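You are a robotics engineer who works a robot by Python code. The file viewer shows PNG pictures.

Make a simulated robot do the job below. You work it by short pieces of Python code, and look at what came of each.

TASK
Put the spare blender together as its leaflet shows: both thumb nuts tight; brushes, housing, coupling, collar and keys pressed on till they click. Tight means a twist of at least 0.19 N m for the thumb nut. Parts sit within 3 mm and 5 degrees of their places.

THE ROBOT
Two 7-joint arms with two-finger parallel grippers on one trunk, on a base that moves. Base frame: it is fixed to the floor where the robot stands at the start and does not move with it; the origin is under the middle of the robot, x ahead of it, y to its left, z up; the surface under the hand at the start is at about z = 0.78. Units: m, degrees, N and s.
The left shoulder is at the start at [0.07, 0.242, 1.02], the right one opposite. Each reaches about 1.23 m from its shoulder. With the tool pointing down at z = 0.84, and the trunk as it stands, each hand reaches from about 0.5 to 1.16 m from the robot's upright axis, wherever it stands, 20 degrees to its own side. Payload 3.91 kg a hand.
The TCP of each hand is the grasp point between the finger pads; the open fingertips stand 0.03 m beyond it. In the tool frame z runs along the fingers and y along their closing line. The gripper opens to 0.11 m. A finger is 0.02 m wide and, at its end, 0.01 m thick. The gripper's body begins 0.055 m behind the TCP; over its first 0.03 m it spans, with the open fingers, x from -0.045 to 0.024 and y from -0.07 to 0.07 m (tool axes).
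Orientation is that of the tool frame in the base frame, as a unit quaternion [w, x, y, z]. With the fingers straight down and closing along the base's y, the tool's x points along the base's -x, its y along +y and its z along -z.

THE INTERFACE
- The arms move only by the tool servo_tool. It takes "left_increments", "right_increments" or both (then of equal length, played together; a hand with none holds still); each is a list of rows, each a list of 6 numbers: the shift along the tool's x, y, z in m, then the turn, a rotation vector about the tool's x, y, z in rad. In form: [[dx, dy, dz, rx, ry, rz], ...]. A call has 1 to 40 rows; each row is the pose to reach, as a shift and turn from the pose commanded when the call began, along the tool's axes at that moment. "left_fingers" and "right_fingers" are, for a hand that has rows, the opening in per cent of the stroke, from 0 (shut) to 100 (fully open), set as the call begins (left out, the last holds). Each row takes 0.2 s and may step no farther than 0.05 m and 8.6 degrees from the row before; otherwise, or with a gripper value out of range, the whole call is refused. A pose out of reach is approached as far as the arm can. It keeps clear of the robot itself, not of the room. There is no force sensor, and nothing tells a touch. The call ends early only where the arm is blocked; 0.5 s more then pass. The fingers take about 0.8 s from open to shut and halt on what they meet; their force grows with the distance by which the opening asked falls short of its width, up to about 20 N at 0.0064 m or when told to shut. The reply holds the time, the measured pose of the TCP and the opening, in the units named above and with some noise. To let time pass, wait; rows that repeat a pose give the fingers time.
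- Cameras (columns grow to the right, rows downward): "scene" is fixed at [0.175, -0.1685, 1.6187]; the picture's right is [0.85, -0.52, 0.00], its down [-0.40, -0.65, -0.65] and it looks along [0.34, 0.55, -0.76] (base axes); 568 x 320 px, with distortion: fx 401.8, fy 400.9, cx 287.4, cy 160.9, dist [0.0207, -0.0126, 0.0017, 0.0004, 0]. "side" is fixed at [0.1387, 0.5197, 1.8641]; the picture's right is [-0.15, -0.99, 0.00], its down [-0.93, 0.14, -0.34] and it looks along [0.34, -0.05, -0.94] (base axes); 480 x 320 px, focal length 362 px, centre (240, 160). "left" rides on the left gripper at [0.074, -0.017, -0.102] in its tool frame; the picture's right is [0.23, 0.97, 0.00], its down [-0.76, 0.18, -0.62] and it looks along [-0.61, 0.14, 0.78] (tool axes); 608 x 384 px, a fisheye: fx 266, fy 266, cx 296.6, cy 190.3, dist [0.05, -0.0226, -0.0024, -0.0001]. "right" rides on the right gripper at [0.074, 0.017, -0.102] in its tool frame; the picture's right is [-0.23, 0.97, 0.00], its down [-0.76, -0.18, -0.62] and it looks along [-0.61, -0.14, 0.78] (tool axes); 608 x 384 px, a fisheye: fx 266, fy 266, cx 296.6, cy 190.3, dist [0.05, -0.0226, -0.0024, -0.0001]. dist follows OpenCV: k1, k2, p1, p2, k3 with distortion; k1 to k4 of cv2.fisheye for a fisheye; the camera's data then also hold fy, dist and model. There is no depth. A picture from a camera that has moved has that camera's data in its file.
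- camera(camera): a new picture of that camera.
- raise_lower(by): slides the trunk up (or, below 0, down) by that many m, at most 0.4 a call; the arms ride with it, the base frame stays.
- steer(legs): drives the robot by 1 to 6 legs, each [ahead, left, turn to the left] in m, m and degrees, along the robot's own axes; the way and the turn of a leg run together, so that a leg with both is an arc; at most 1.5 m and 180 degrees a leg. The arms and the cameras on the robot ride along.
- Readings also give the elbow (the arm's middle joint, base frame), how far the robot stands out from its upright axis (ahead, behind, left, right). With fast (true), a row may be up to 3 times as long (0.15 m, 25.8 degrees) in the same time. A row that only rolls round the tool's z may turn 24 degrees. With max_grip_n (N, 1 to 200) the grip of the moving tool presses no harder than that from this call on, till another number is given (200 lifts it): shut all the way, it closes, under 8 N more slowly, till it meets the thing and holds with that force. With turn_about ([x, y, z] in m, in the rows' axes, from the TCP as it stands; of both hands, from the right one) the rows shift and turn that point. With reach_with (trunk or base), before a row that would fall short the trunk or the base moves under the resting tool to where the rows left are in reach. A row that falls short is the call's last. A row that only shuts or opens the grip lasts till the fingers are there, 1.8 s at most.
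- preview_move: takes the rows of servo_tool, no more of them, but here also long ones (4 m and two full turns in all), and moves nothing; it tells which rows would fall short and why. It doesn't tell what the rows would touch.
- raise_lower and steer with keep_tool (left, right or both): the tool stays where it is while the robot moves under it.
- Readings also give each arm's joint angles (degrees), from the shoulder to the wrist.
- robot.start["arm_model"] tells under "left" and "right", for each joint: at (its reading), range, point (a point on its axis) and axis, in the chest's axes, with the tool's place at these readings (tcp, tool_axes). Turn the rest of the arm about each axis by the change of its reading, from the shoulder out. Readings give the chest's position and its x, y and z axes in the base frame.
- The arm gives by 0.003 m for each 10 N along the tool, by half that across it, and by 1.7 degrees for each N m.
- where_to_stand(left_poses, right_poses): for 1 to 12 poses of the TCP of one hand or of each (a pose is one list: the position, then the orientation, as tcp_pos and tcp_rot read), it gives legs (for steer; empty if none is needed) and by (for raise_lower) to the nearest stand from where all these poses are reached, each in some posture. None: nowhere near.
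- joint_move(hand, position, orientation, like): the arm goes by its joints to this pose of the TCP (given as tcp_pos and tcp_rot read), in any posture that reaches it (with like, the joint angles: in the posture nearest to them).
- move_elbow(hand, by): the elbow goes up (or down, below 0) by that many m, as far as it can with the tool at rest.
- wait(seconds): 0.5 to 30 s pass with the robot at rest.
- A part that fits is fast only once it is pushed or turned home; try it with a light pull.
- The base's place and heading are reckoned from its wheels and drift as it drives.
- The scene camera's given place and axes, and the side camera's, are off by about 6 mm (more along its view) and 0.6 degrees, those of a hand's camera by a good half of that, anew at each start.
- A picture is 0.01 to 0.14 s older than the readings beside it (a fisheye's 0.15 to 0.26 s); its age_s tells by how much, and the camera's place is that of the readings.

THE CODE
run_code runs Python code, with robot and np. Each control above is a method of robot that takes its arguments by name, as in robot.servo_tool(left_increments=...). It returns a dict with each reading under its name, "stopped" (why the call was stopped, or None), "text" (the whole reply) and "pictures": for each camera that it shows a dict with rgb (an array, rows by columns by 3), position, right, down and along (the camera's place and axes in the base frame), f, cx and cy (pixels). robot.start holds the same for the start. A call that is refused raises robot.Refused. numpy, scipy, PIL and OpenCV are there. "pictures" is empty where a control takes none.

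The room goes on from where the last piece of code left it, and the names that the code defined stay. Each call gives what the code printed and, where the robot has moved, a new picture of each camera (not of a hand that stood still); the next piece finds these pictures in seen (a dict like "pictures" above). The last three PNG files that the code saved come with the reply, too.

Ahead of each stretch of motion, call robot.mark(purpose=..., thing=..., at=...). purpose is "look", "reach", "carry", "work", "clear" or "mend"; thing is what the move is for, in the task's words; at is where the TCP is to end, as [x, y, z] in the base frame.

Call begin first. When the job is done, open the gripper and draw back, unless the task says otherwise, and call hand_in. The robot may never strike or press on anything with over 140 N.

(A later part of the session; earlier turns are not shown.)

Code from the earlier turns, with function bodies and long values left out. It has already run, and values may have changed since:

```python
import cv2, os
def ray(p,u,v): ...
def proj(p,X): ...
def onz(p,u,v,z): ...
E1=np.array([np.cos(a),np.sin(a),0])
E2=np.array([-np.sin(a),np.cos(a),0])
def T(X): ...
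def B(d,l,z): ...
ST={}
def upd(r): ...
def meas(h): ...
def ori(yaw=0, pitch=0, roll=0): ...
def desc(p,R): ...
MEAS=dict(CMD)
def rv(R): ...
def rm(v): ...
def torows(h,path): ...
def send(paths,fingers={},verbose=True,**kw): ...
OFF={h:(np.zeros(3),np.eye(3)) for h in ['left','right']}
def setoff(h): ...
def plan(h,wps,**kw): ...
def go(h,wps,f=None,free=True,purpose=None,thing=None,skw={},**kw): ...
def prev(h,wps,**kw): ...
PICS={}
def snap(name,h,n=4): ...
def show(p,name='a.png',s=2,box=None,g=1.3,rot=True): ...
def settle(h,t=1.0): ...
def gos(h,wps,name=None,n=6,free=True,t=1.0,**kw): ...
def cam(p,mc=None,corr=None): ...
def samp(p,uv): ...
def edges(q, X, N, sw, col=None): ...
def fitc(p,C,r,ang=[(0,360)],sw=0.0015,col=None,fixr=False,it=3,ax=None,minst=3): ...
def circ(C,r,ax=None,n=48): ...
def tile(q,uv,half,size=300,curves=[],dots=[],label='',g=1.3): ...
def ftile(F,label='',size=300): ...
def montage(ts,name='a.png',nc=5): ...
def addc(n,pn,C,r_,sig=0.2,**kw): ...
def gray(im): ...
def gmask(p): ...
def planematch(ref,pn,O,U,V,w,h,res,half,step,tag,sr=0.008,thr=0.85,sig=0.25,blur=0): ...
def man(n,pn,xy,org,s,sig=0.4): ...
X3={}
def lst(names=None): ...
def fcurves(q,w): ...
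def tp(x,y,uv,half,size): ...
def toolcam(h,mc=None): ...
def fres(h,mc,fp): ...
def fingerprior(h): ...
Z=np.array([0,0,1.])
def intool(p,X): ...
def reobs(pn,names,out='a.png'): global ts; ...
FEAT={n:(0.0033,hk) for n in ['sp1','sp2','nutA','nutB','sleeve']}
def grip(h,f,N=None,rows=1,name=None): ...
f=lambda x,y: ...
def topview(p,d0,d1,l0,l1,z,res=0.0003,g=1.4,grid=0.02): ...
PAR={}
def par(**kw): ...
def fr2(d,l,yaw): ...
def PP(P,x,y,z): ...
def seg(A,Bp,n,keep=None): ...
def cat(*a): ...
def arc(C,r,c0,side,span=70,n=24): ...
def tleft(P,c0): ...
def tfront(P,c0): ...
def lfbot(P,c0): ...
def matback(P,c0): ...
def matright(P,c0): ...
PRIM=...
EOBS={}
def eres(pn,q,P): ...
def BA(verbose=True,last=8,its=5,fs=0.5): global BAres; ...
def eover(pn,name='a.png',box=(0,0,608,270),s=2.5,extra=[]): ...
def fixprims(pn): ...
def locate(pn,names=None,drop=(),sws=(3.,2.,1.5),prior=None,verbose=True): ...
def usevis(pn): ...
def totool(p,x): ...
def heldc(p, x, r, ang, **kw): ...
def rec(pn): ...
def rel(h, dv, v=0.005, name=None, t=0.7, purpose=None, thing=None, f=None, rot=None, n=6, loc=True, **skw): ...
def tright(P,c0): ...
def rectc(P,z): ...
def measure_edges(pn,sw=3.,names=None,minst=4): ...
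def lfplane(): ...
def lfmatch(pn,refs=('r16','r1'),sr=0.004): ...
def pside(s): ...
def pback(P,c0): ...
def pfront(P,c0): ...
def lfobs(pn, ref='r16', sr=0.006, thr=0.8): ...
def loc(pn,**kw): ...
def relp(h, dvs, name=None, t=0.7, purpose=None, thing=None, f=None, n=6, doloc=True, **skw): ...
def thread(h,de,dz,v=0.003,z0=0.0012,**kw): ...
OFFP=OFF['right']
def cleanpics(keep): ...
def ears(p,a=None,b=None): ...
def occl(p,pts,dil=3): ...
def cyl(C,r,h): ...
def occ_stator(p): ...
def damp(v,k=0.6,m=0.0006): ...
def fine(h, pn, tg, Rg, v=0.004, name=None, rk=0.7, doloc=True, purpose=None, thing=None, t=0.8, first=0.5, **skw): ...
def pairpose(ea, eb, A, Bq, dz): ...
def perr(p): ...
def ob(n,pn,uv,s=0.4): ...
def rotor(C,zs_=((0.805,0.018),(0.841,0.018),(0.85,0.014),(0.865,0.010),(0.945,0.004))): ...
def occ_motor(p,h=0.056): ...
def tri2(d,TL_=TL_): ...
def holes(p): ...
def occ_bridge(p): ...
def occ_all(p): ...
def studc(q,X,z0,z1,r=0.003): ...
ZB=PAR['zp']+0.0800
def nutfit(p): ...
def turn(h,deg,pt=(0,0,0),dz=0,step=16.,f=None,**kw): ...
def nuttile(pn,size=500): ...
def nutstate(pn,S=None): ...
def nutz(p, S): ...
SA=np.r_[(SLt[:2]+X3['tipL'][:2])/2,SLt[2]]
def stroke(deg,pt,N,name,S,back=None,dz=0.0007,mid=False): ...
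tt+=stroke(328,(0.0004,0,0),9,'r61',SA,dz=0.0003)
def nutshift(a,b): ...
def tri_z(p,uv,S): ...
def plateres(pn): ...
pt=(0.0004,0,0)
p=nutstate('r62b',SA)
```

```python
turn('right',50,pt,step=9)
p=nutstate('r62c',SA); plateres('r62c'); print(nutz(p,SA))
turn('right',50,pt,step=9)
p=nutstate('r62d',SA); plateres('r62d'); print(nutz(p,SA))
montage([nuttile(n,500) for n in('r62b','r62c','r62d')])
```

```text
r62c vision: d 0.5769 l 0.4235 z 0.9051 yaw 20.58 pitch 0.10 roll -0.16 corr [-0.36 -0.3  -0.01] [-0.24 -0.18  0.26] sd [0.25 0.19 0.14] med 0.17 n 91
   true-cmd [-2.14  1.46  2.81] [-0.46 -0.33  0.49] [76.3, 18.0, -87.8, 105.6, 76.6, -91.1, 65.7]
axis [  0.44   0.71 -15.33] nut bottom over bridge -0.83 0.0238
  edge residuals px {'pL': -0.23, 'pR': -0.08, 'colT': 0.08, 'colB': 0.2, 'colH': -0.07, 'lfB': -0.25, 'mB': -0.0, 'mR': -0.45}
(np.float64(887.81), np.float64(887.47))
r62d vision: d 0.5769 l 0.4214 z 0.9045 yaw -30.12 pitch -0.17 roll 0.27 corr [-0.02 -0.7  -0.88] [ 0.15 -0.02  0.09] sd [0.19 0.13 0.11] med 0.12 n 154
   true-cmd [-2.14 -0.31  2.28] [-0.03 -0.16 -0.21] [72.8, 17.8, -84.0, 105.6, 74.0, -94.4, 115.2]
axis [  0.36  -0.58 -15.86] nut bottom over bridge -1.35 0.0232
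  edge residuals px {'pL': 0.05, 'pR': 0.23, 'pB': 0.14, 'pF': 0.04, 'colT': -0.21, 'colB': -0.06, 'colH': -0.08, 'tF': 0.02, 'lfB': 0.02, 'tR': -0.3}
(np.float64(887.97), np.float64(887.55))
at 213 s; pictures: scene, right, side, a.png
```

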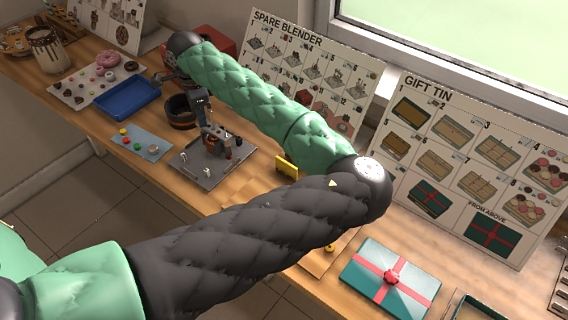

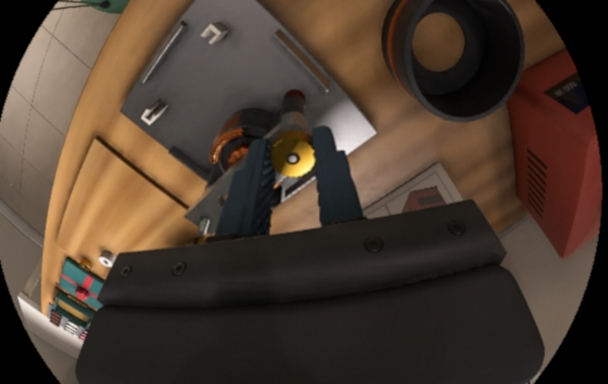

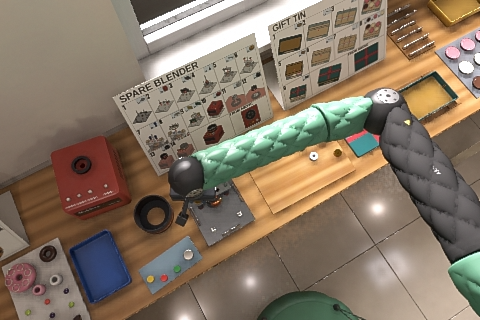

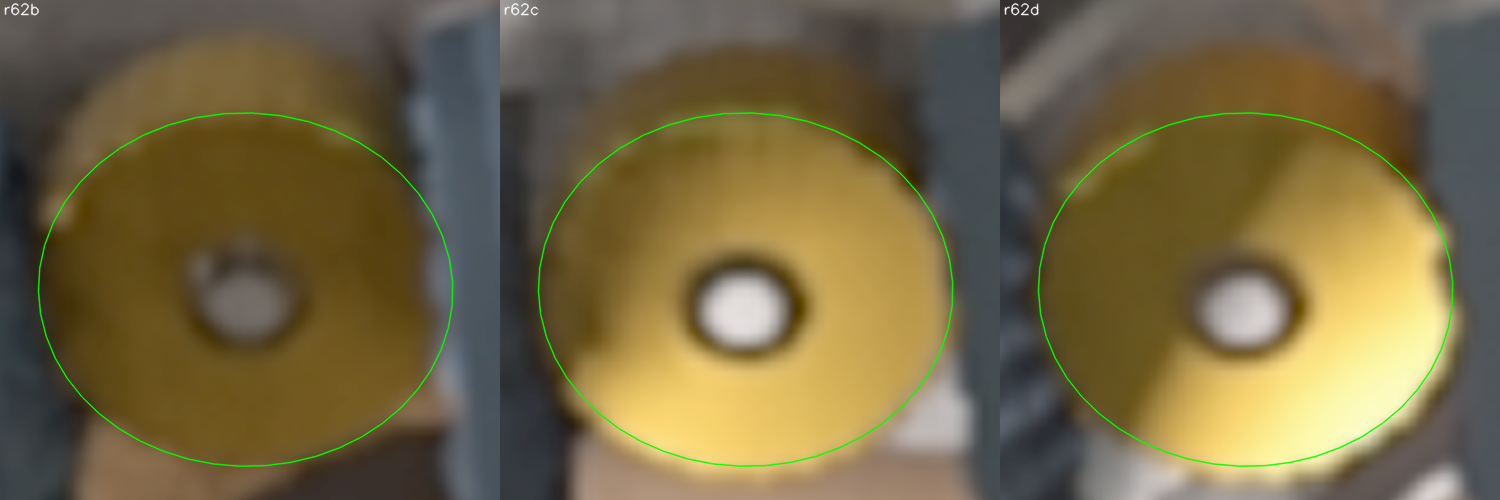

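```python
g0=cam(p)['tool2'][0]; usevis('r62d')
robot.mark(purpose='clear',thing='thumb nut',at=[round(float(x),4) for x in g0+Z*0.07])
upd(robot.servo_tool(right_increments=[[0.]*6],right_fingers=31.))
CB=B(PAR['nd2'],PAR['nl2'],PAR['nzt']); g=CB+Z*0.019
OFF['right']=(B(-0.0025,0.0008,0.0022),OFF['right'][1])
p=gos('right',[(g0+Z*0.072,ori(-30),0.025),(B(0.56,0.30,0.98),ori(10)),(g+B(0,0.03,0.07),ori(100)),(g+Z*0.04,ori(110),0.025),(g+Z*0.02,ori(110),0.012)],'r63',purpose='reach',thing='thumb nut',w=8.2)
p['prims']=['tF','tR']
reobs('r63',['sleeve','fan','bshL','bshR'],'b.png'); loc('r63')
F=fitc(p,CB,0.0119,ang=[(60,170)],sw=0.003,fixr=True); print(T(F['C']-CB),intool(p,CB))
eover('r63','c.png',extra=[circ(CB,0.0119)]);
```

```text
right t 220.3 d 0.5117 l -0.0299 z 0.8420 yaw 110.19 pitch -0.00 roll 0.10 w 0.0343 | err mm [-1.01  2.    1.73] deg [-0.04  0.09  0.19] off [-3.5  2.8  3.9] q [ 72  67 -92 124  74 -79 -53]
fan r63 [ 0.5955 -0.0137  0.8182] 4.47 0.12 90
bshL r63 [0.6656 0.014  0.8199] 6.8 0.19 90
bshR r63 [ 0.6651 -0.0286  0.82  ] 6.4 0.18 90
r63 vision: d 0.5117 l -0.0314 z 0.8427 yaw 110.28 pitch -0.09 roll 0.03 corr [-0.07 -1.48  0.72] [-0.06 -0.09  0.1 ] sd [0.22 0.22 0.37] med 0.32 n 30
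   true-cmd [-3.58  1.32  4.65] [-0.12 -0.16  0.07] [72.2, 66.9, -91.9, 123.7, 73.6, -78.7, -52.8]
[-0.00061775 -0.00106036  0.        ] [ 0.00079975 -0.00085905  0.0414486 ]
at 220 s; pictures: scene, right, side, b.png, c.png
```

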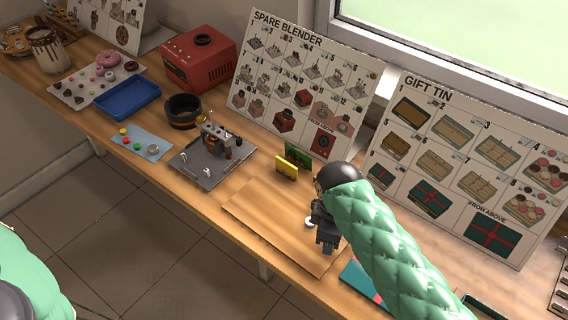

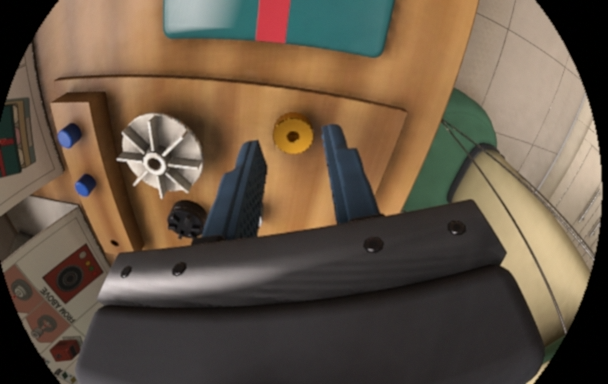

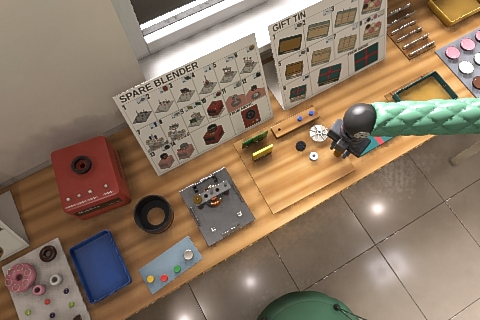

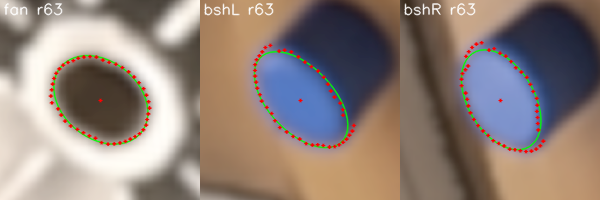

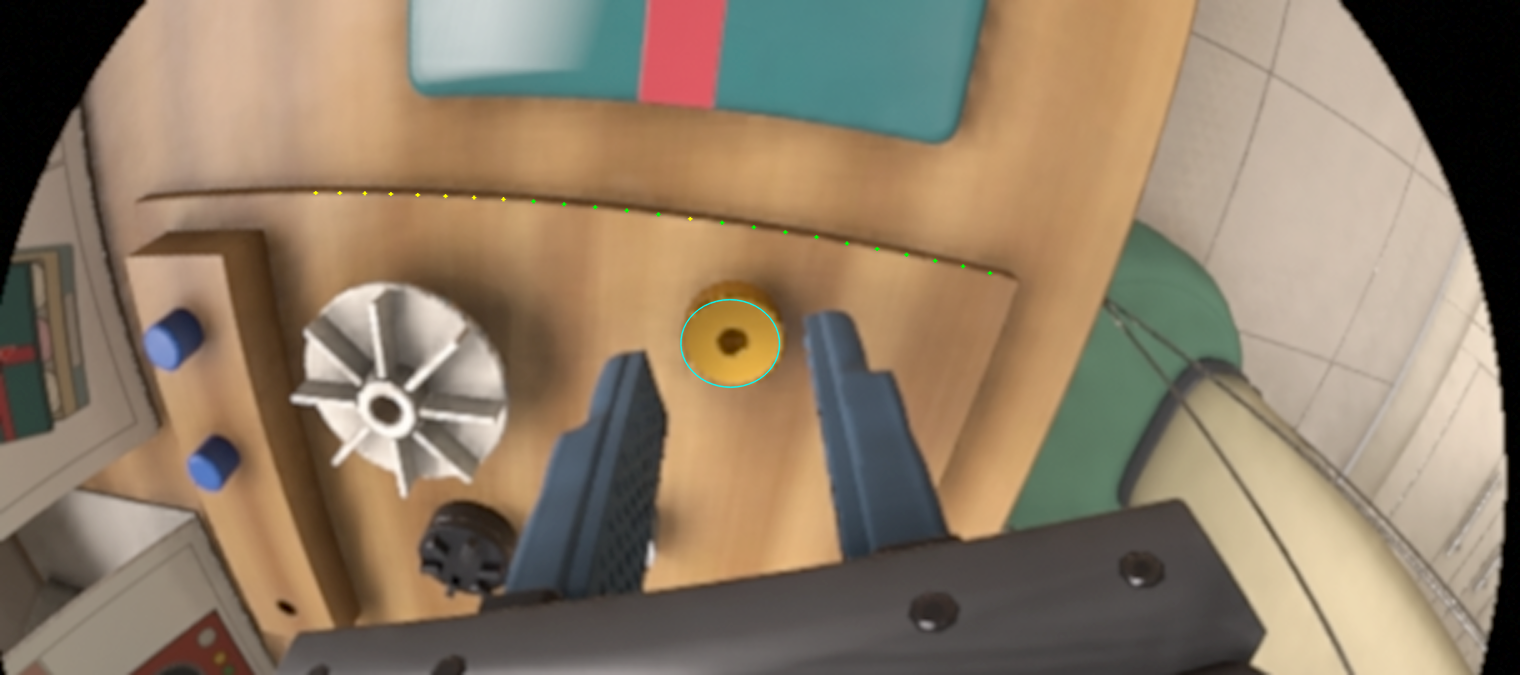

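```python
p['prims']=['tF']; loc('r63')
def nutxy(p,C):
    q=cam(p); v=C-q['position']; a0=np.degrees(np.arctan2(v@E2,v@E1))
    F=fitc(p,C,0.0119,ang=[(a0-60,a0+60)],sw=0.002,fixr=True); G=fitc(p,C-Z*0.0091,0.0119,ang=[(a0+120,a0+240)],sw=0.002,fixr=True)
    print('nut',np.round(T(F['C']-C)*1e3,2),np.round(T(G['C']+Z*0.0091-C)*1e3,2)); return (F['C']+G['C']+Z*0.0091)/2
C=nutxy(p,CB)
p=fine('right','r63',C+Z*0.0188,ori(110),v=0.006,name='r64',purpose='reach',thing='thumb nut',rk=0.6)
p['prims']=['tF']; reobs('r64',['sleeve','fan','bshL','bshR'],'b.png'); loc('r64'); C=nutxy(p,C); e=intool(p,C); print(e)
assert np.hypot(e[0],e[1])<0.003
zs=e[2]; g0=cam(p)['tool2'][0]
p=grip('right',0,name='r65'); assert 0.02<ST['right_grip_width']<0.027
hn=np.array([e[0],0,zs+0.014])
Rg=ori(250); tg=X3['tipR']+Z*0.014-Rg@hn
OFF['right']=(B(-0.0028,0.001,0.0022),OFFP[1])
wps=[(g0+Z*0.06,ori(115),0.025),(B(0.54,0.16,0.945),ori(185)),(B(0.57,0.30,0.96),ori(240)),(tg+Z*0.018,Rg,0.02),(tg,Rg,0.007)]
p=gos('right',wps,'r66',purpose='carry',thing='thumb nut',w=8.2)
occ_all(p); loc('r66'); print('tip-bore',np.round((intool(p,X3['tipR'])-hn)*1e3,2))
F=heldc(p,[e[0],0,zs],0.0119,[(130,235)],sw=0.0015,fixr=True); Fb=heldc(p,[e[0],0,zs+0.0091],0.0119,[(-50,70)],sw=0.0015,fixr=True); print(F['x'],Fb['x'])
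q=cam(p); montage([tile(q,(293,140),36,700,g=1.7),tile(q,(293,140),36,700,[circ(X3['tipR'],0.003),circ(np.r_[X3['tipR'][:2],ZB],0.0035),circ(F['C'],PAR['nr'])],g=1.7)],'b.png')
eover('r66','a.png');
```

```text
r63 vision: d 0.5122 l -0.0302 z 0.8421 yaw 110.15 pitch -0.00 roll 0.08 corr [ 0.48 -0.33  0.11] [ 0.01 -0.02 -0.03] sd [0.22 0.34 0.36] med 0.03 n 6
   true-cmd [-3.03  2.47  4.04] [-0.05 -0.09 -0.06] [72.2, 66.9, -91.9, 123.7, 73.6, -78.7, -52.8]
nut [-0.21 -0.26  0.  ] [ 0.13 -0.38  0.  ]
right t 222.4 w 0.0343
fan r64 [ 0.5964 -0.0149  0.8182] 4.4 0.12 90
bshL r64 [0.6667 0.0127 0.8199] 6.81 0.26 90
bshR r64 [ 0.6656 -0.0298  0.82  ] 6.47 0.22 90
r64 vision: d 0.5133 l -0.0326 z 0.8190 yaw 110.15 pitch -0.01 roll 0.12 corr [-0.48  0.55  0.32] [ 0.01 -0.02  0.01] sd [0.21 0.35 0.32] med 0.05 n 6
   true-cmd [-2.27  1.47  2.97] [-0.09 -0.01  0.04] [70.5, 66.5, -92.5, 122.5, 71.9, -77.1, -53.1]
nut [-0.11  0.18  0.  ] [ 0.15 -0.07  0.  ]
[-0.00064007  0.00035692  0.01773586]
right t 223.7 w 0.0239 d 0.5139 l -0.0331 z 0.8185 yaw 110.15 pitch -0.05 roll 0.21
right t 229.8 d 0.5755 l 0.3366 z 0.9341 yaw -110.23 pitch -0.41 roll -0.00 w 0.0239 | err mm [-0.41  1.42  0.66] deg [ 0.39 -0.14 -0.23] off [-3.2  2.4  2.9] q [  84   27  -93  112   82  -86 -166]
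r66 vision: d 0.5755 l 0.3351 z 0.9341 yaw -110.26 pitch -0.23 roll 0.10 corr [-0.08 -1.56  0.05] [-0.2  -0.03 -0.02] sd [0.26 0.23 0.15] med 0.18 n 88
   true-cmd [-3.29  0.86  2.91] [-0.18 -0.45 -0.15] [83.6, 27.4, -92.9, 112.4, 81.9, -86.1, -165.6]
tip-bore [ 0.11  0.34 14.71]
[-0.00158694  0.00072106  0.01773586] [-4.59130780e-04 -1.39111462e-05  2.68358588e-02]
at 230 s; pictures: scene, right, side, b.png, a.png
```

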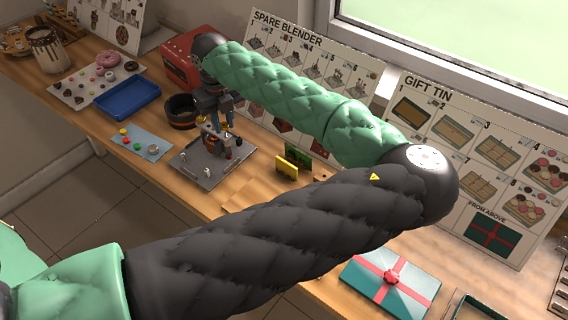

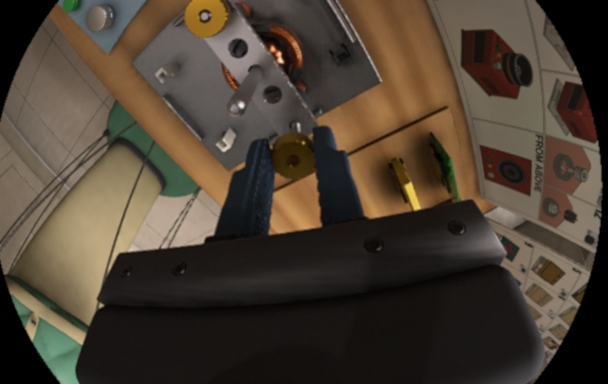

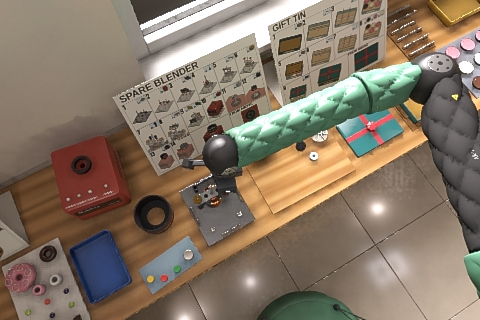

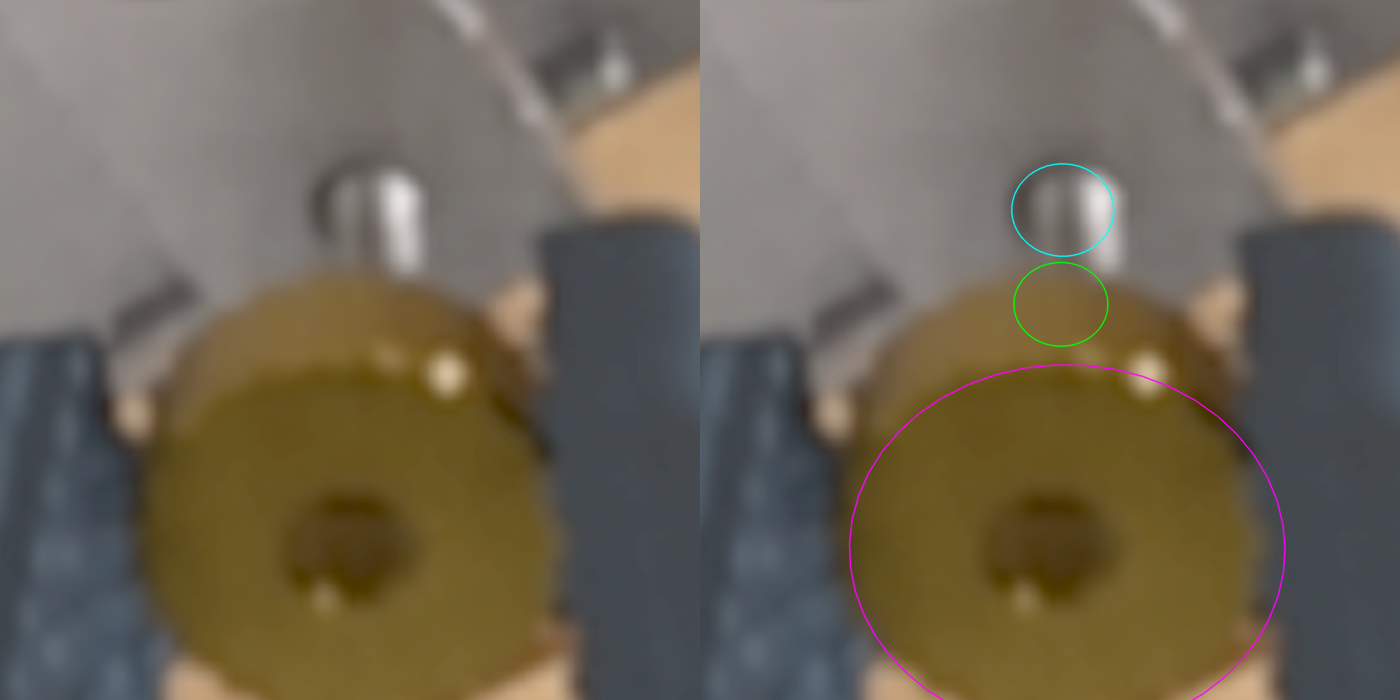

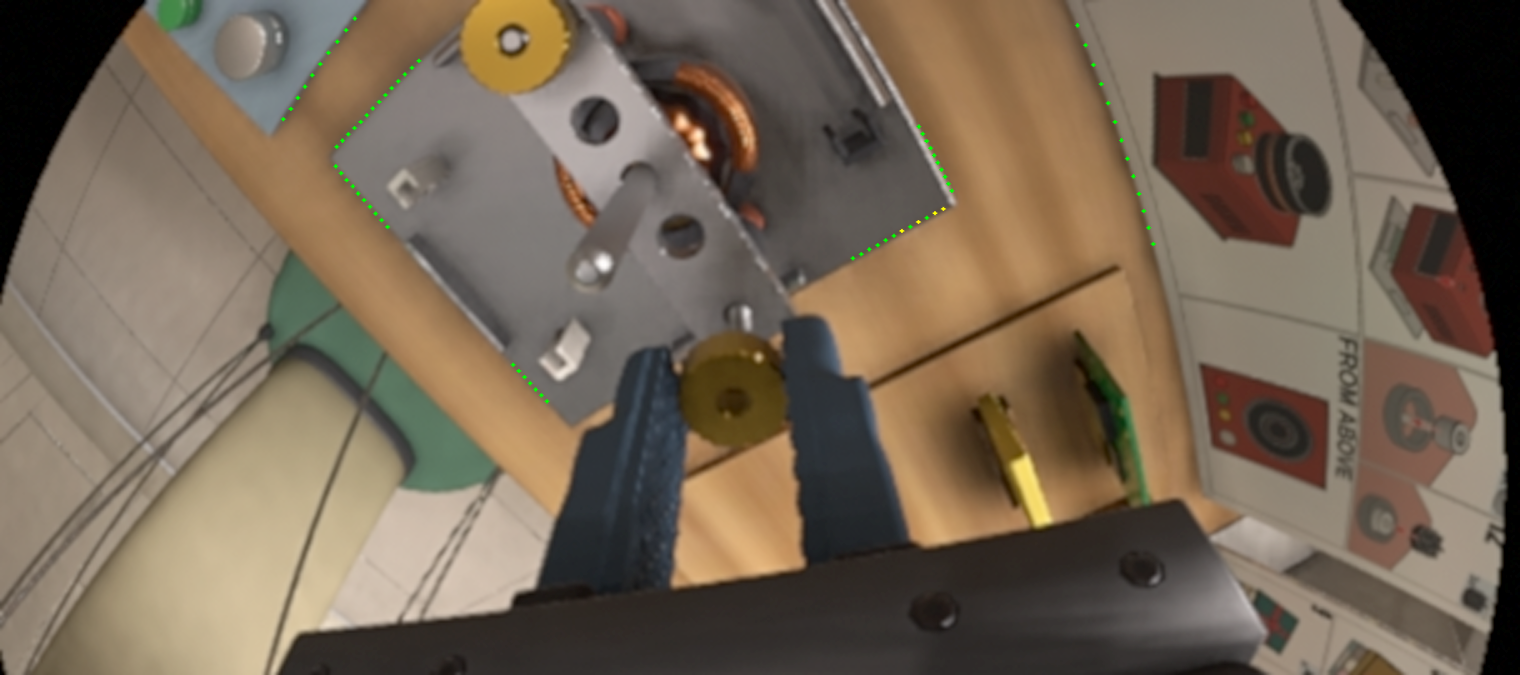

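```python
q=cam(p); SR=onz(q,*tp(372,209,(293,140),36,700),ZB); print(T(SR),T(X3['tipR']))
hn=np.array([-0.00055,0,zs+0.014])
SRt=np.r_[0.15*X3['tipR'][:2]+0.85*SR[:2],X3['tipR'][2]]
print('tip-bore',np.round((intool(p,SRt)-hn)*1e3,2))
p=fine('right','r66',SRt+Z*0.0025-Rg@hn,Rg,v=0.003,name='r67',purpose='carry',thing='thumb nut',rk=0.5)
occ_all(p); loc('r67'); e=intool(p,SRt)-hn; print('tip-bore',np.round(e*1e3,2))
q=cam(p); montage([tile(q,(293,140),36,700,g=1.7),tile(q,(293,140),36,700,[circ(SR,0.0035)]+[np.array([totool(p,hn),totool(p,hn+[0,0,0.025])])],g=1.7)],'b.png')
```

```text
[0.57632443 0.33428909 0.8731717 ] [0.57572424 0.33459232 0.88767795]
tip-bore [-0.05  0.9  14.71]
right t 232.1 w 0.0239
r67 vision: d 0.5765 l 0.3346 z 0.9218 yaw -110.23 pitch 0.14 roll -0.18 corr [ 0.82 -0.71  0.75] [-0.14 -0.06 -0.07] sd [0.24 0.22 0.14] med 0.17 n 88
   true-cmd [-2.83  0.48  2.76] [-0.35 -0.15 -0.25] [82.9, 27.2, -93.4, 111.8, 81.5, -85.9, -165.9]
tip-bore [ 0.33 -0.06  2.36]
at 232 s; pictures: scene, right, side, b.png
```

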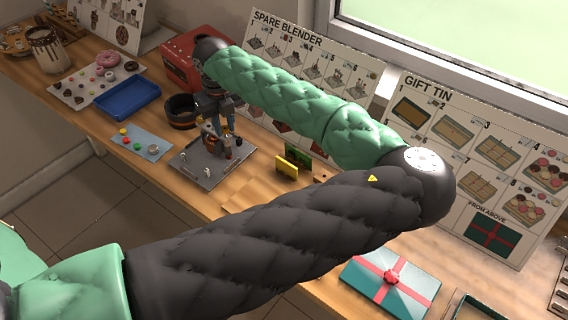

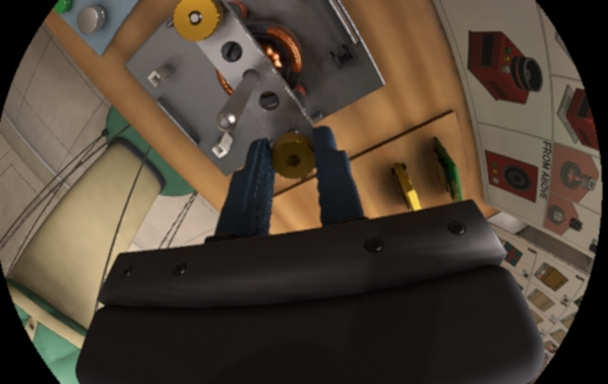

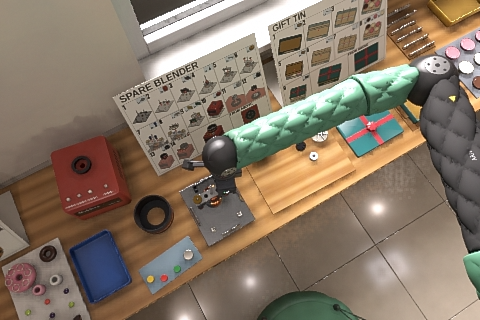

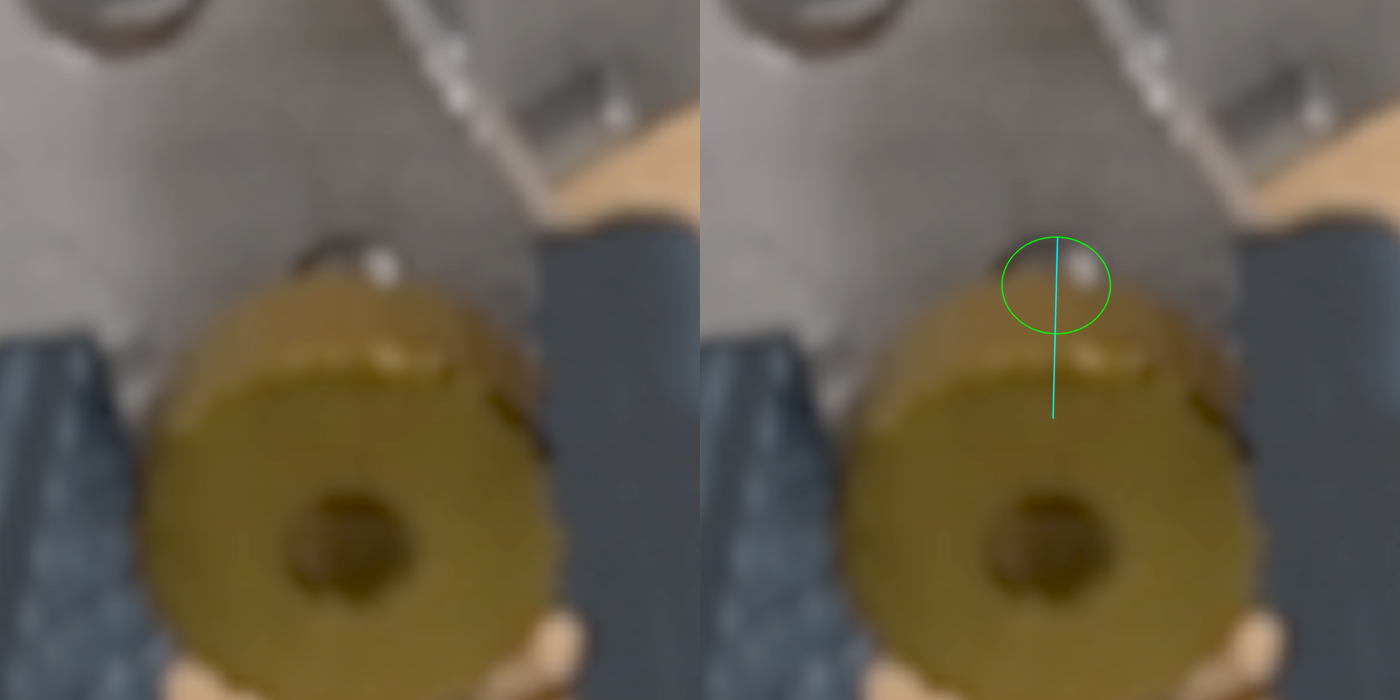

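```python
de=T(cam(p)['tool2'][1]@np.r_[e[:2],0])*0.5
p=thread('right',de,0.0145,v=0.0022,name='r68',doloc=False,purpose='carry',thing='thumb nut')
occ_all(p); loc('r68'); hb_=totool(p,hn)[2]-ZB; print('tip-bore',np.round((intool(p,SRt)-hn)*1e3,2),'nut bottom over bridge',hb_)
SB=np.r_[(SRt[:2]+X3['tipR'][:2])/2,SRt[2]]; print(nutz(p,SB))
assert hb_<0.0055
robot.mark(purpose='work',thing='thumb nut',at=[round(float(x),4) for x in MEAS['right'][0]])
turn('right',328,(hn[0],0,0),step=20)
p=nutstate('r69',SB); print(nutz(p,SB)); montage([nuttile('r68',500),nuttile('r69',500)])
```

```text
right t 234.9 d 0.5763 l 0.3349 z 0.9103 yaw -110.09 pitch -0.13 roll -0.18 w 0.0239 off [-3.   0.6  5.8]
r68 vision: d 0.5766 l 0.3347 z 0.9095 yaw -110.21 pitch -0.03 roll -0.13 corr [ 0.28 -0.12 -0.79] [-0.11 -0.02 -0.12] sd [0.22 0.2  0.13] med 0.16 n 87
   true-cmd [-2.75  0.5   4.99] [-0.2  -0.26 -0.23] [82.1, 27.2, -93.9, 111.4, 80.5, -85.2, -166.1]
tip-bore [ 0.03 -0.16 -9.91] nut bottom over bridge 0.004592798595337899
(np.float64(891.22), np.float64(890.51))
r69 vision: d 0.5762 l 0.3352 z 0.9081 yaw -78.04 pitch -0.04 roll -0.11 corr [0.11 0.18 1.17] [-0.   -0.04 -0.02] sd [0.2  0.15 0.11] med 0.09 n 100
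   true-cmd [-2.89  0.98  3.55] [-0.26 -0.25 -0.06] [62.7, 24.9, -71.9, 111.4, 68.5, -103.5, 156.8]
axis [  0.23   0.25 -11.36] nut bottom over bridge 3.15 0.023
(np.float64(890.22), np.float64(889.64))
at 240 s; pictures: scene, right, side, a.png
```

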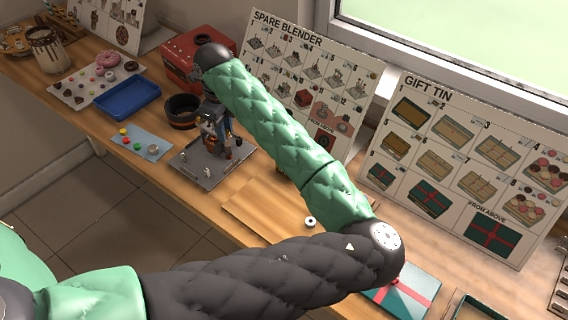

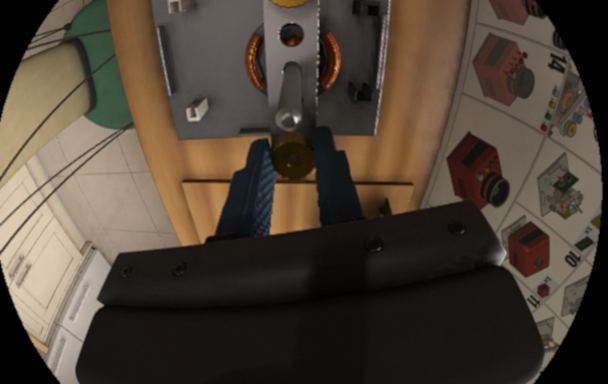

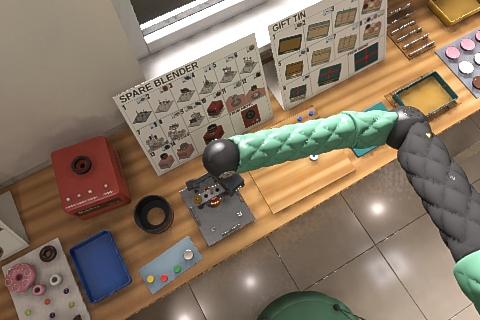

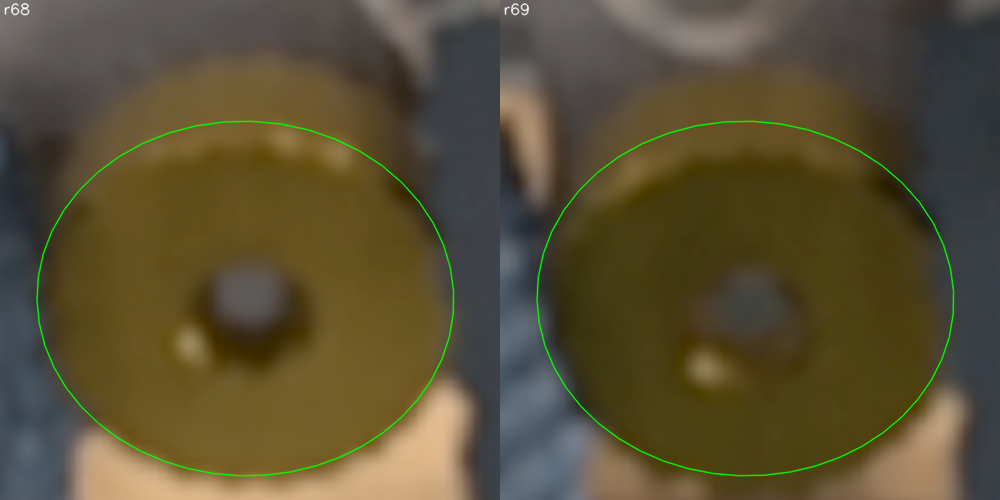

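```python
print(ST['right_elbow'])
tt=[nuttile('r69',400)]
for nm in('r70','r71','r72'): tt+=stroke(330,(-0.0004,0,0),9,nm,SB,dz=0.0003)
montage(tt,nc=4)
```

```text
[0.4584, 0.0247, 0.9976]
r70b vision: d 0.5763 l 0.3347 z 0.9066 yaw -78.30 pitch -0.37 roll -0.14 corr [ 1.14 -0.43  0.42] [-0.02 -0.09 -0.04] sd [0.2  0.16 0.11] med 0.10 n 96
   true-cmd [-2.76  0.45  2.35] [ 0.06 -0.16 -0.32] [63.0, 25.2, -72.2, 111.5, 68.9, -102.8, 157.0]
axis [  0.3   -0.1  -12.85] nut bottom over bridge 1.65 0.0234
  nut z (np.float64(889.36), np.float64(889.04))
r71b vision: d 0.5763 l 0.3344 z 0.9063 yaw -77.85 pitch -0.10 roll 0.00 corr [ 0.31 -0.04  0.51] [ 0.03 -0.08 -0.08] sd [0.2  0.15 0.11] med 0.10 n 98
   true-cmd [-2.73  0.16  2.42] [-0.18 -0.35  0.13] [63.2, 25.2, -72.6, 111.5, 68.7, -102.8, 156.7]
axis [  0.44  -0.53 -13.09] nut bottom over bridge 1.42 0.0236
  nut z (np.float64(888.48), np.float64(887.91))
r72b vision: d 0.5761 l 0.3353 z 0.9061 yaw -78.06 pitch -0.20 roll -0.27 corr [0.34 0.32 0.99] [ 0.02 -0.06  0.02] sd [0.2  0.16 0.11] med 0.10 n 96
   true-cmd [-2.9   1.    2.44] [-0.14 -0.06 -0.08] [63.3, 25.2, -72.8, 111.3, 69.1, -102.6, 157.0]
axis [  0.11   0.33 -13.36] nut bottom over bridge 1.14 0.0236
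  nut z (np.float64(887.46), np.float64(887.68))
at 269 s; pictures: scene, side, a.png
```

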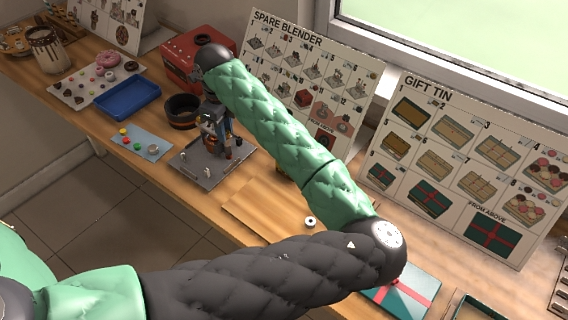

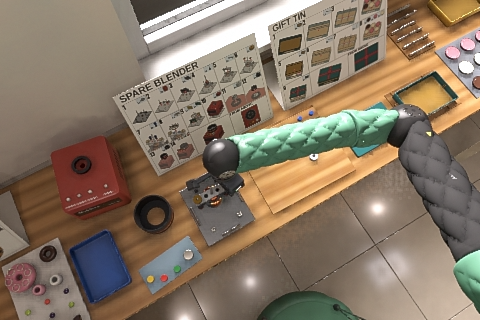

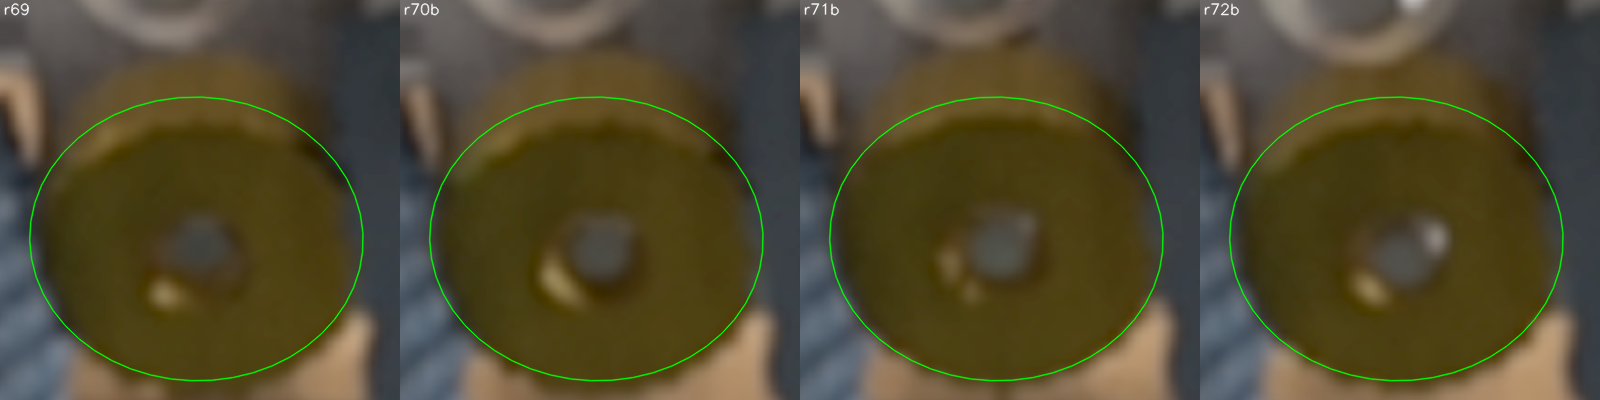

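```python
pt=(-0.0002,0,0)
robot.mark(purpose='work',thing='thumb nut',at=[round(float(x),4) for x in MEAS['right'][0]])
upd(robot.servo_tool(right_increments=[[0.]*6],right_fingers=27.))
turn('right',-330,pt,step=23)
upd(robot.servo_tool(right_increments=[[0.]*6],right_fingers=0.,max_grip_n=200)); print(ST['right_grip_width'])
turn('right',165,pt,step=16,dz=0.0008); print(ST['right_grip_width'])
p=nutstate('r73a',SB); plateres('r73a'); print(nutz(p,SB))
for k in range(3):
    turn('right',55,pt,step=11); print(ST['right_grip_width'])
p=nutstate('r73b',SB); plateres('r73b'); print(nutz(p,SB))
montage([nuttile(n,500) for n in('r72b','r73a','r73b')])
```

```text
0.0236
0.0233
r73a vision: d 0.5757 l 0.3350 z 0.9049 yaw 87.20 pitch 0.15 roll 0.01 corr [-0.69  0.39  0.33] [-0.08 -0.05  0.06] sd [0.16 0.15 0.13] med 0.08 n 134
   true-cmd [-3.42  1.16  2.1 ] [-0.12 -0.36  0.18] [75.9, 27.3, -87.2, 111.5, 76.8, -90.7, -4.6]
axis [ -0.3    1.21 -14.5 ] nut bottom over bridge 0.00 0.0233
  edge residuals px {'pL': 0.1, 'pR': -0.04, 'pB': 0.03, 'pF': -0.01, 'lfB': 0.09}
(np.float64(888.41), np.float64(884.93))
0.0234
0.024
0.0232
r73b vision: d 0.5765 l 0.3337 z 0.9054 yaw -77.56 pitch -0.25 roll -0.32 corr [ 0.48 -1.09  0.95] [ 0.02 -0.09  0.02] sd [0.2  0.16 0.11] med 0.12 n 95
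   true-cmd [-2.55 -0.57  2.55] [-0.1  -0.    0.42] [63.6, 25.4, -72.9, 111.3, 69.4, -102.3, 156.4]
axis [  0.43  -1.21 -14.05] nut bottom over bridge 0.45 0.0233
  edge residuals px {'pR': 0.17, 'pB': -0.04, 'pF': 0.0, 'tF': -0.12, 'lfB': 0.13}
(np.float64(886.91), np.float64(886.44))
at 283 s; pictures: scene, side, a.png
```

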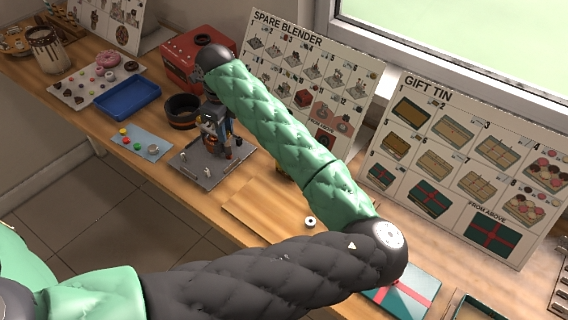

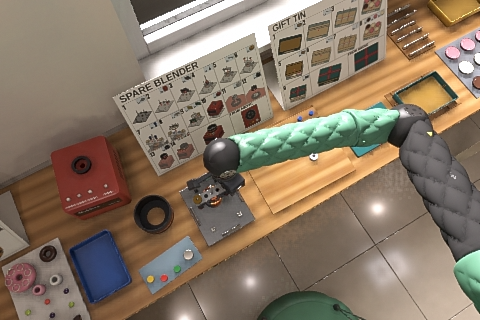

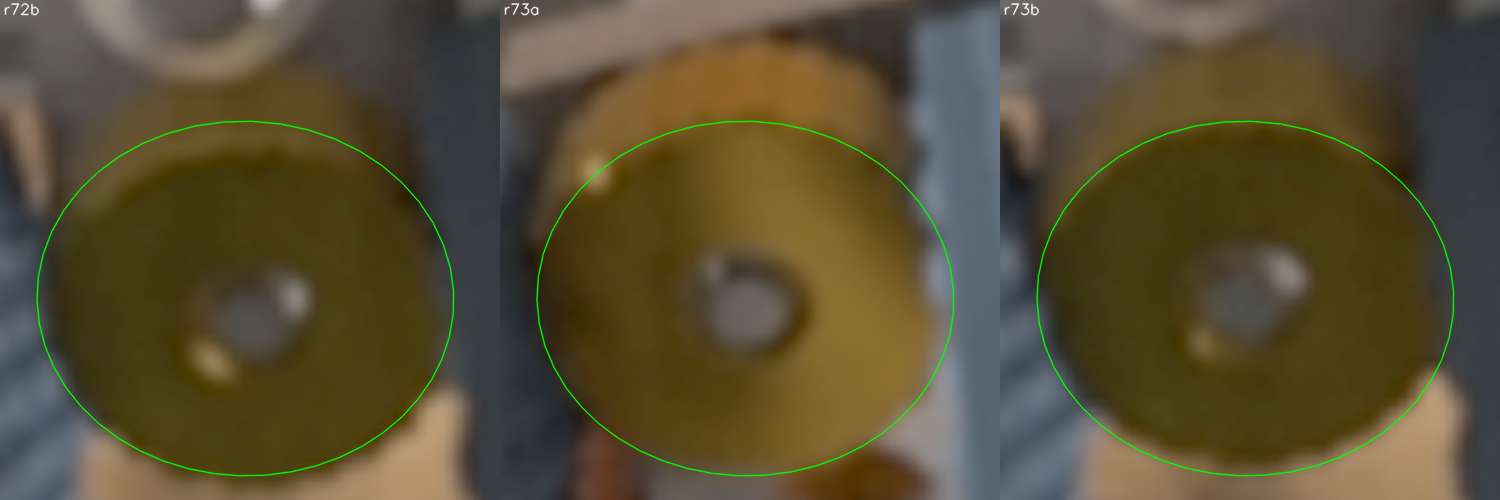

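```python
g0=cam(p)['tool2'][0]; usevis('r73b')
robot.mark(purpose='clear',thing='thumb nut',at=[round(float(x),4) for x in g0+Z*0.05])
upd(robot.servo_tool(right_increments=[[0.]*6],right_fingers=27.))
g=X3['bshL']+Z*0.0195
OFF['right']=(B(-0.003,0.001,0.0025),OFFP[1])
p=gos('right',[(g0+Z*0.04,ori(-78),0.02),(B(0.60,0.25,0.95),ori(-78)),(g+B(0,0.03,0.065),ori(-75)),(g+Z*0.04,ori(-75),0.025),(g+Z*0.02,ori(-75),0.012)],'r74',purpose='reach',thing='brush',w=8.2)
p['prims']=['tF','tR']
FEAT['bshL']=FEAT['bshR']=(0.0066,dict(sw=0.002))
reobs('r74',['sleeve','fan','bshL','bshR'],'b.png'); loc('r74'); print(intool(p,X3['bshL']),ST['right_elbow'])
eover('r74','c.png',extra=[circ(X3['bshL'],0.0066),circ(X3['bshL']-Z*0.014,0.0066)]);
```

```text
right t 288.3 d 0.6670 l 0.0130 z 0.8592 yaw -75.20 pitch -0.28 roll -0.14 w 0.0300 | err mm [ 0.16 -0.83 -0.24] deg [ 0.24  0.21 -0.2 ] off [-2.8  0.2  2.3] q [ 60  51 -68 105  72 -92 124]
sleeve r74 [0.541  0.0397 0.8032] 12.74 0.14 90
fan r74 [ 0.5963 -0.0145  0.8182] 4.35 0.08 90
bshL r74 [0.6669 0.0137 0.8199] 6.9 0.15 90
bshR r74 [ 0.6656 -0.0288  0.82  ] 6.88 0.14 90
r74 vision: d 0.6670 l 0.0134 z 0.8598 yaw -75.32 pitch -0.42 roll -0.15 corr [0.01 0.49 0.59] [ 0.13  0.04 -0.13] sd [0.13 0.19 0.27] med 0.17 n 33
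   true-cmd [-2.83  0.66  2.85] [-0.   -0.03 -0.22] [59.7, 51.1, -68.1, 105.0, 71.6, -91.9, 123.9]
[7.73258355e-05 2.50347766e-05 3.98513121e-02] [0.402, -0.2077, 1.0475]
at 288 s; pictures: scene, right, side, b.png, c.png
```

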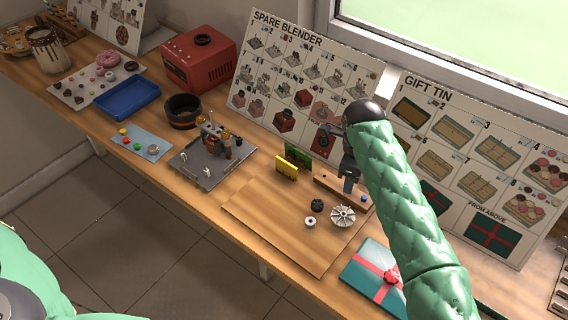

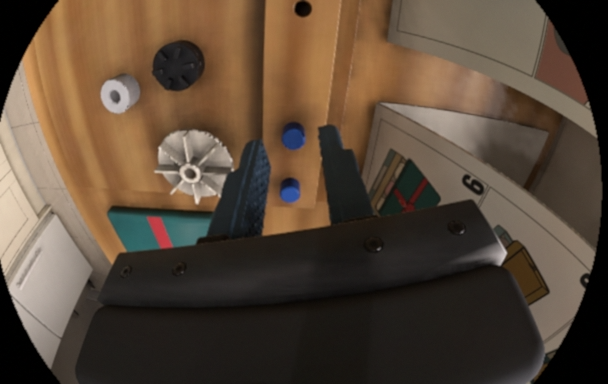

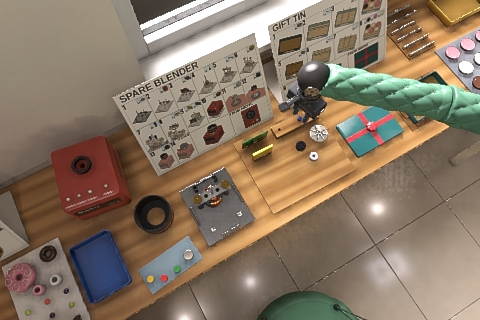

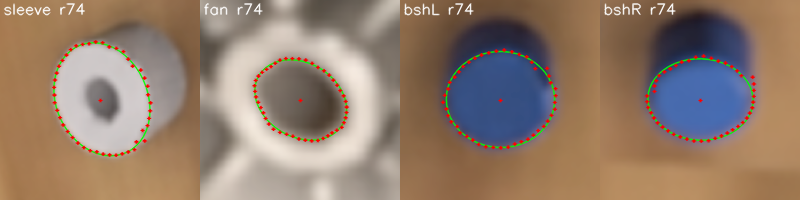

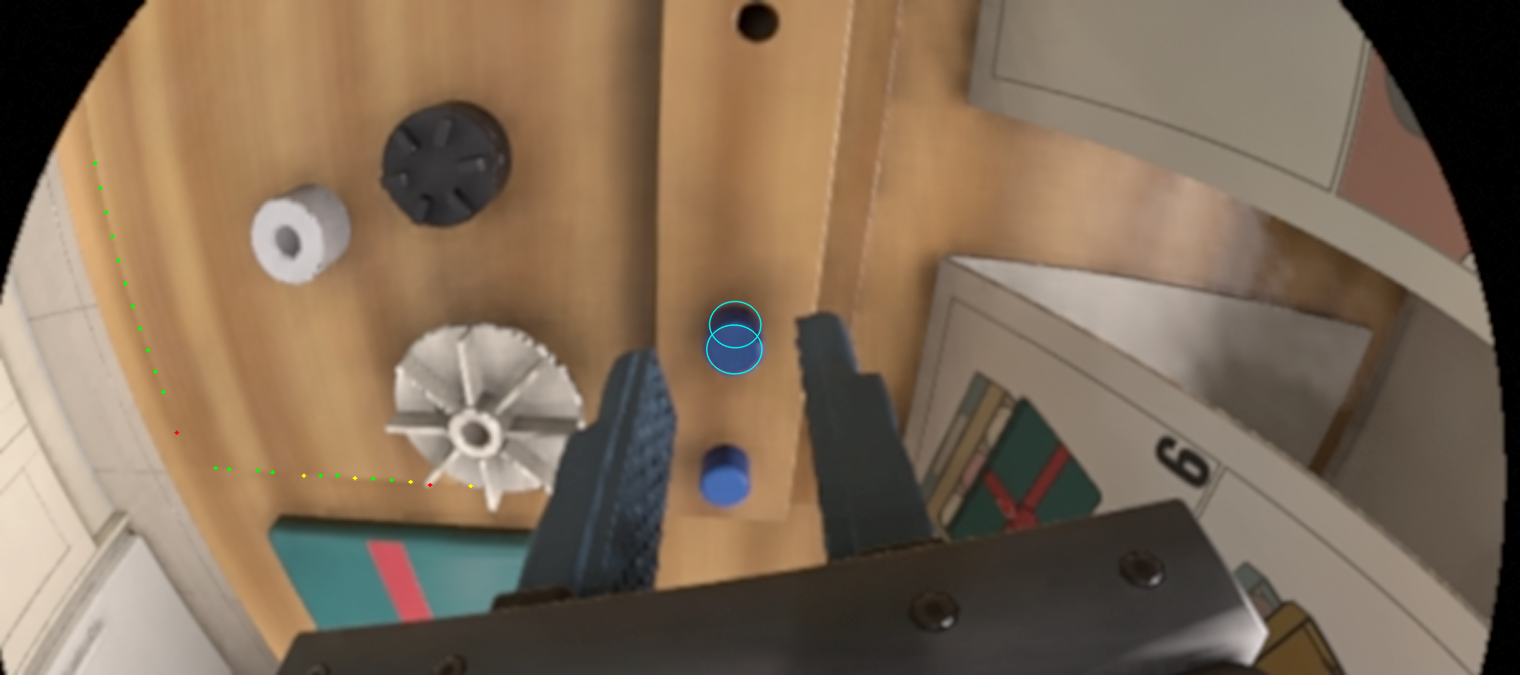

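```python
show(PICS['r74'],'a.png')
```

```text
at 288 s; pictures: a.png
```

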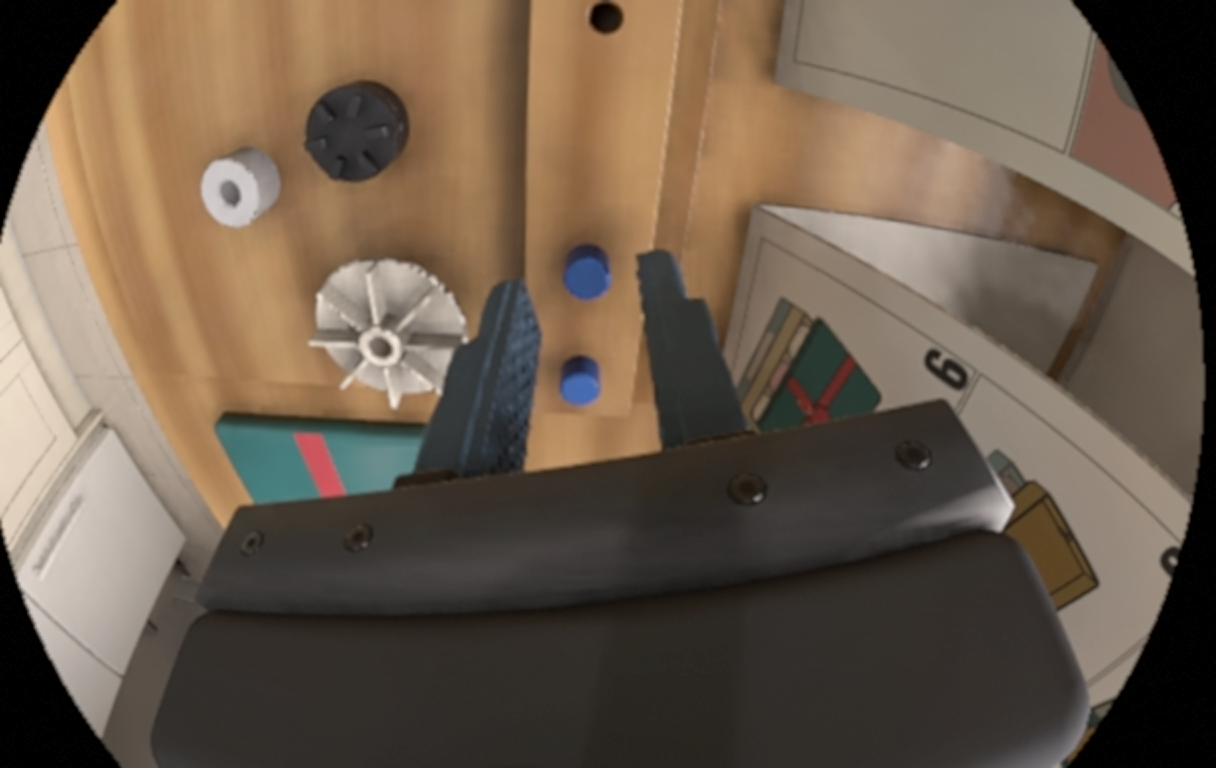

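```python
fine('right','r74',X3['bshL']+Z*0.0195,ori(-75),v=0.007,name='r75',purpose='reach',thing='first brush')
p=PICS['r75']; p['prims']=['tF']; loc('r75')
print(desc(*cam(p)['tool2']), np.round(intool(p,X3['bshL'])*1e3,1))
F=heldc(p,intool(p,X3['bshL']),0.0067,[(0,360)]); print(np.round(F['x']*1e3,2),F['r'],F['rms'],F['n'])
montage([ftile(F,'cap',400),tile(cam(p),F['uv'],70,400)],'a.png')
```

```text
right t 290.2 w 0.0300
r75 vision: d 0.6672 l 0.0133 z 0.8394 yaw -75.17 pitch 0.21 roll -0.09 corr [ 0.35 -0.01 -0.51] [ 0.02 -0.07  0.01] sd [0.54 0.59 0.45] med 2.19 n 11
   true-cmd [-2.56  0.33  2.83] [-0.34 -0.07 -0.29] [58.5, 50.7, -68.7, 104.3, 70.0, -90.8, 123.6]
d 0.6672 l 0.0133 z 0.8394 yaw -75.17 pitch 0.21 roll -0.09 [ 0.6 -0.2 19.5]
[ 0.98 -0.46 19.48] 0.006882522705412033 0.19166082159440773 90
at 290 s; pictures: scene, right, side, a.png
```

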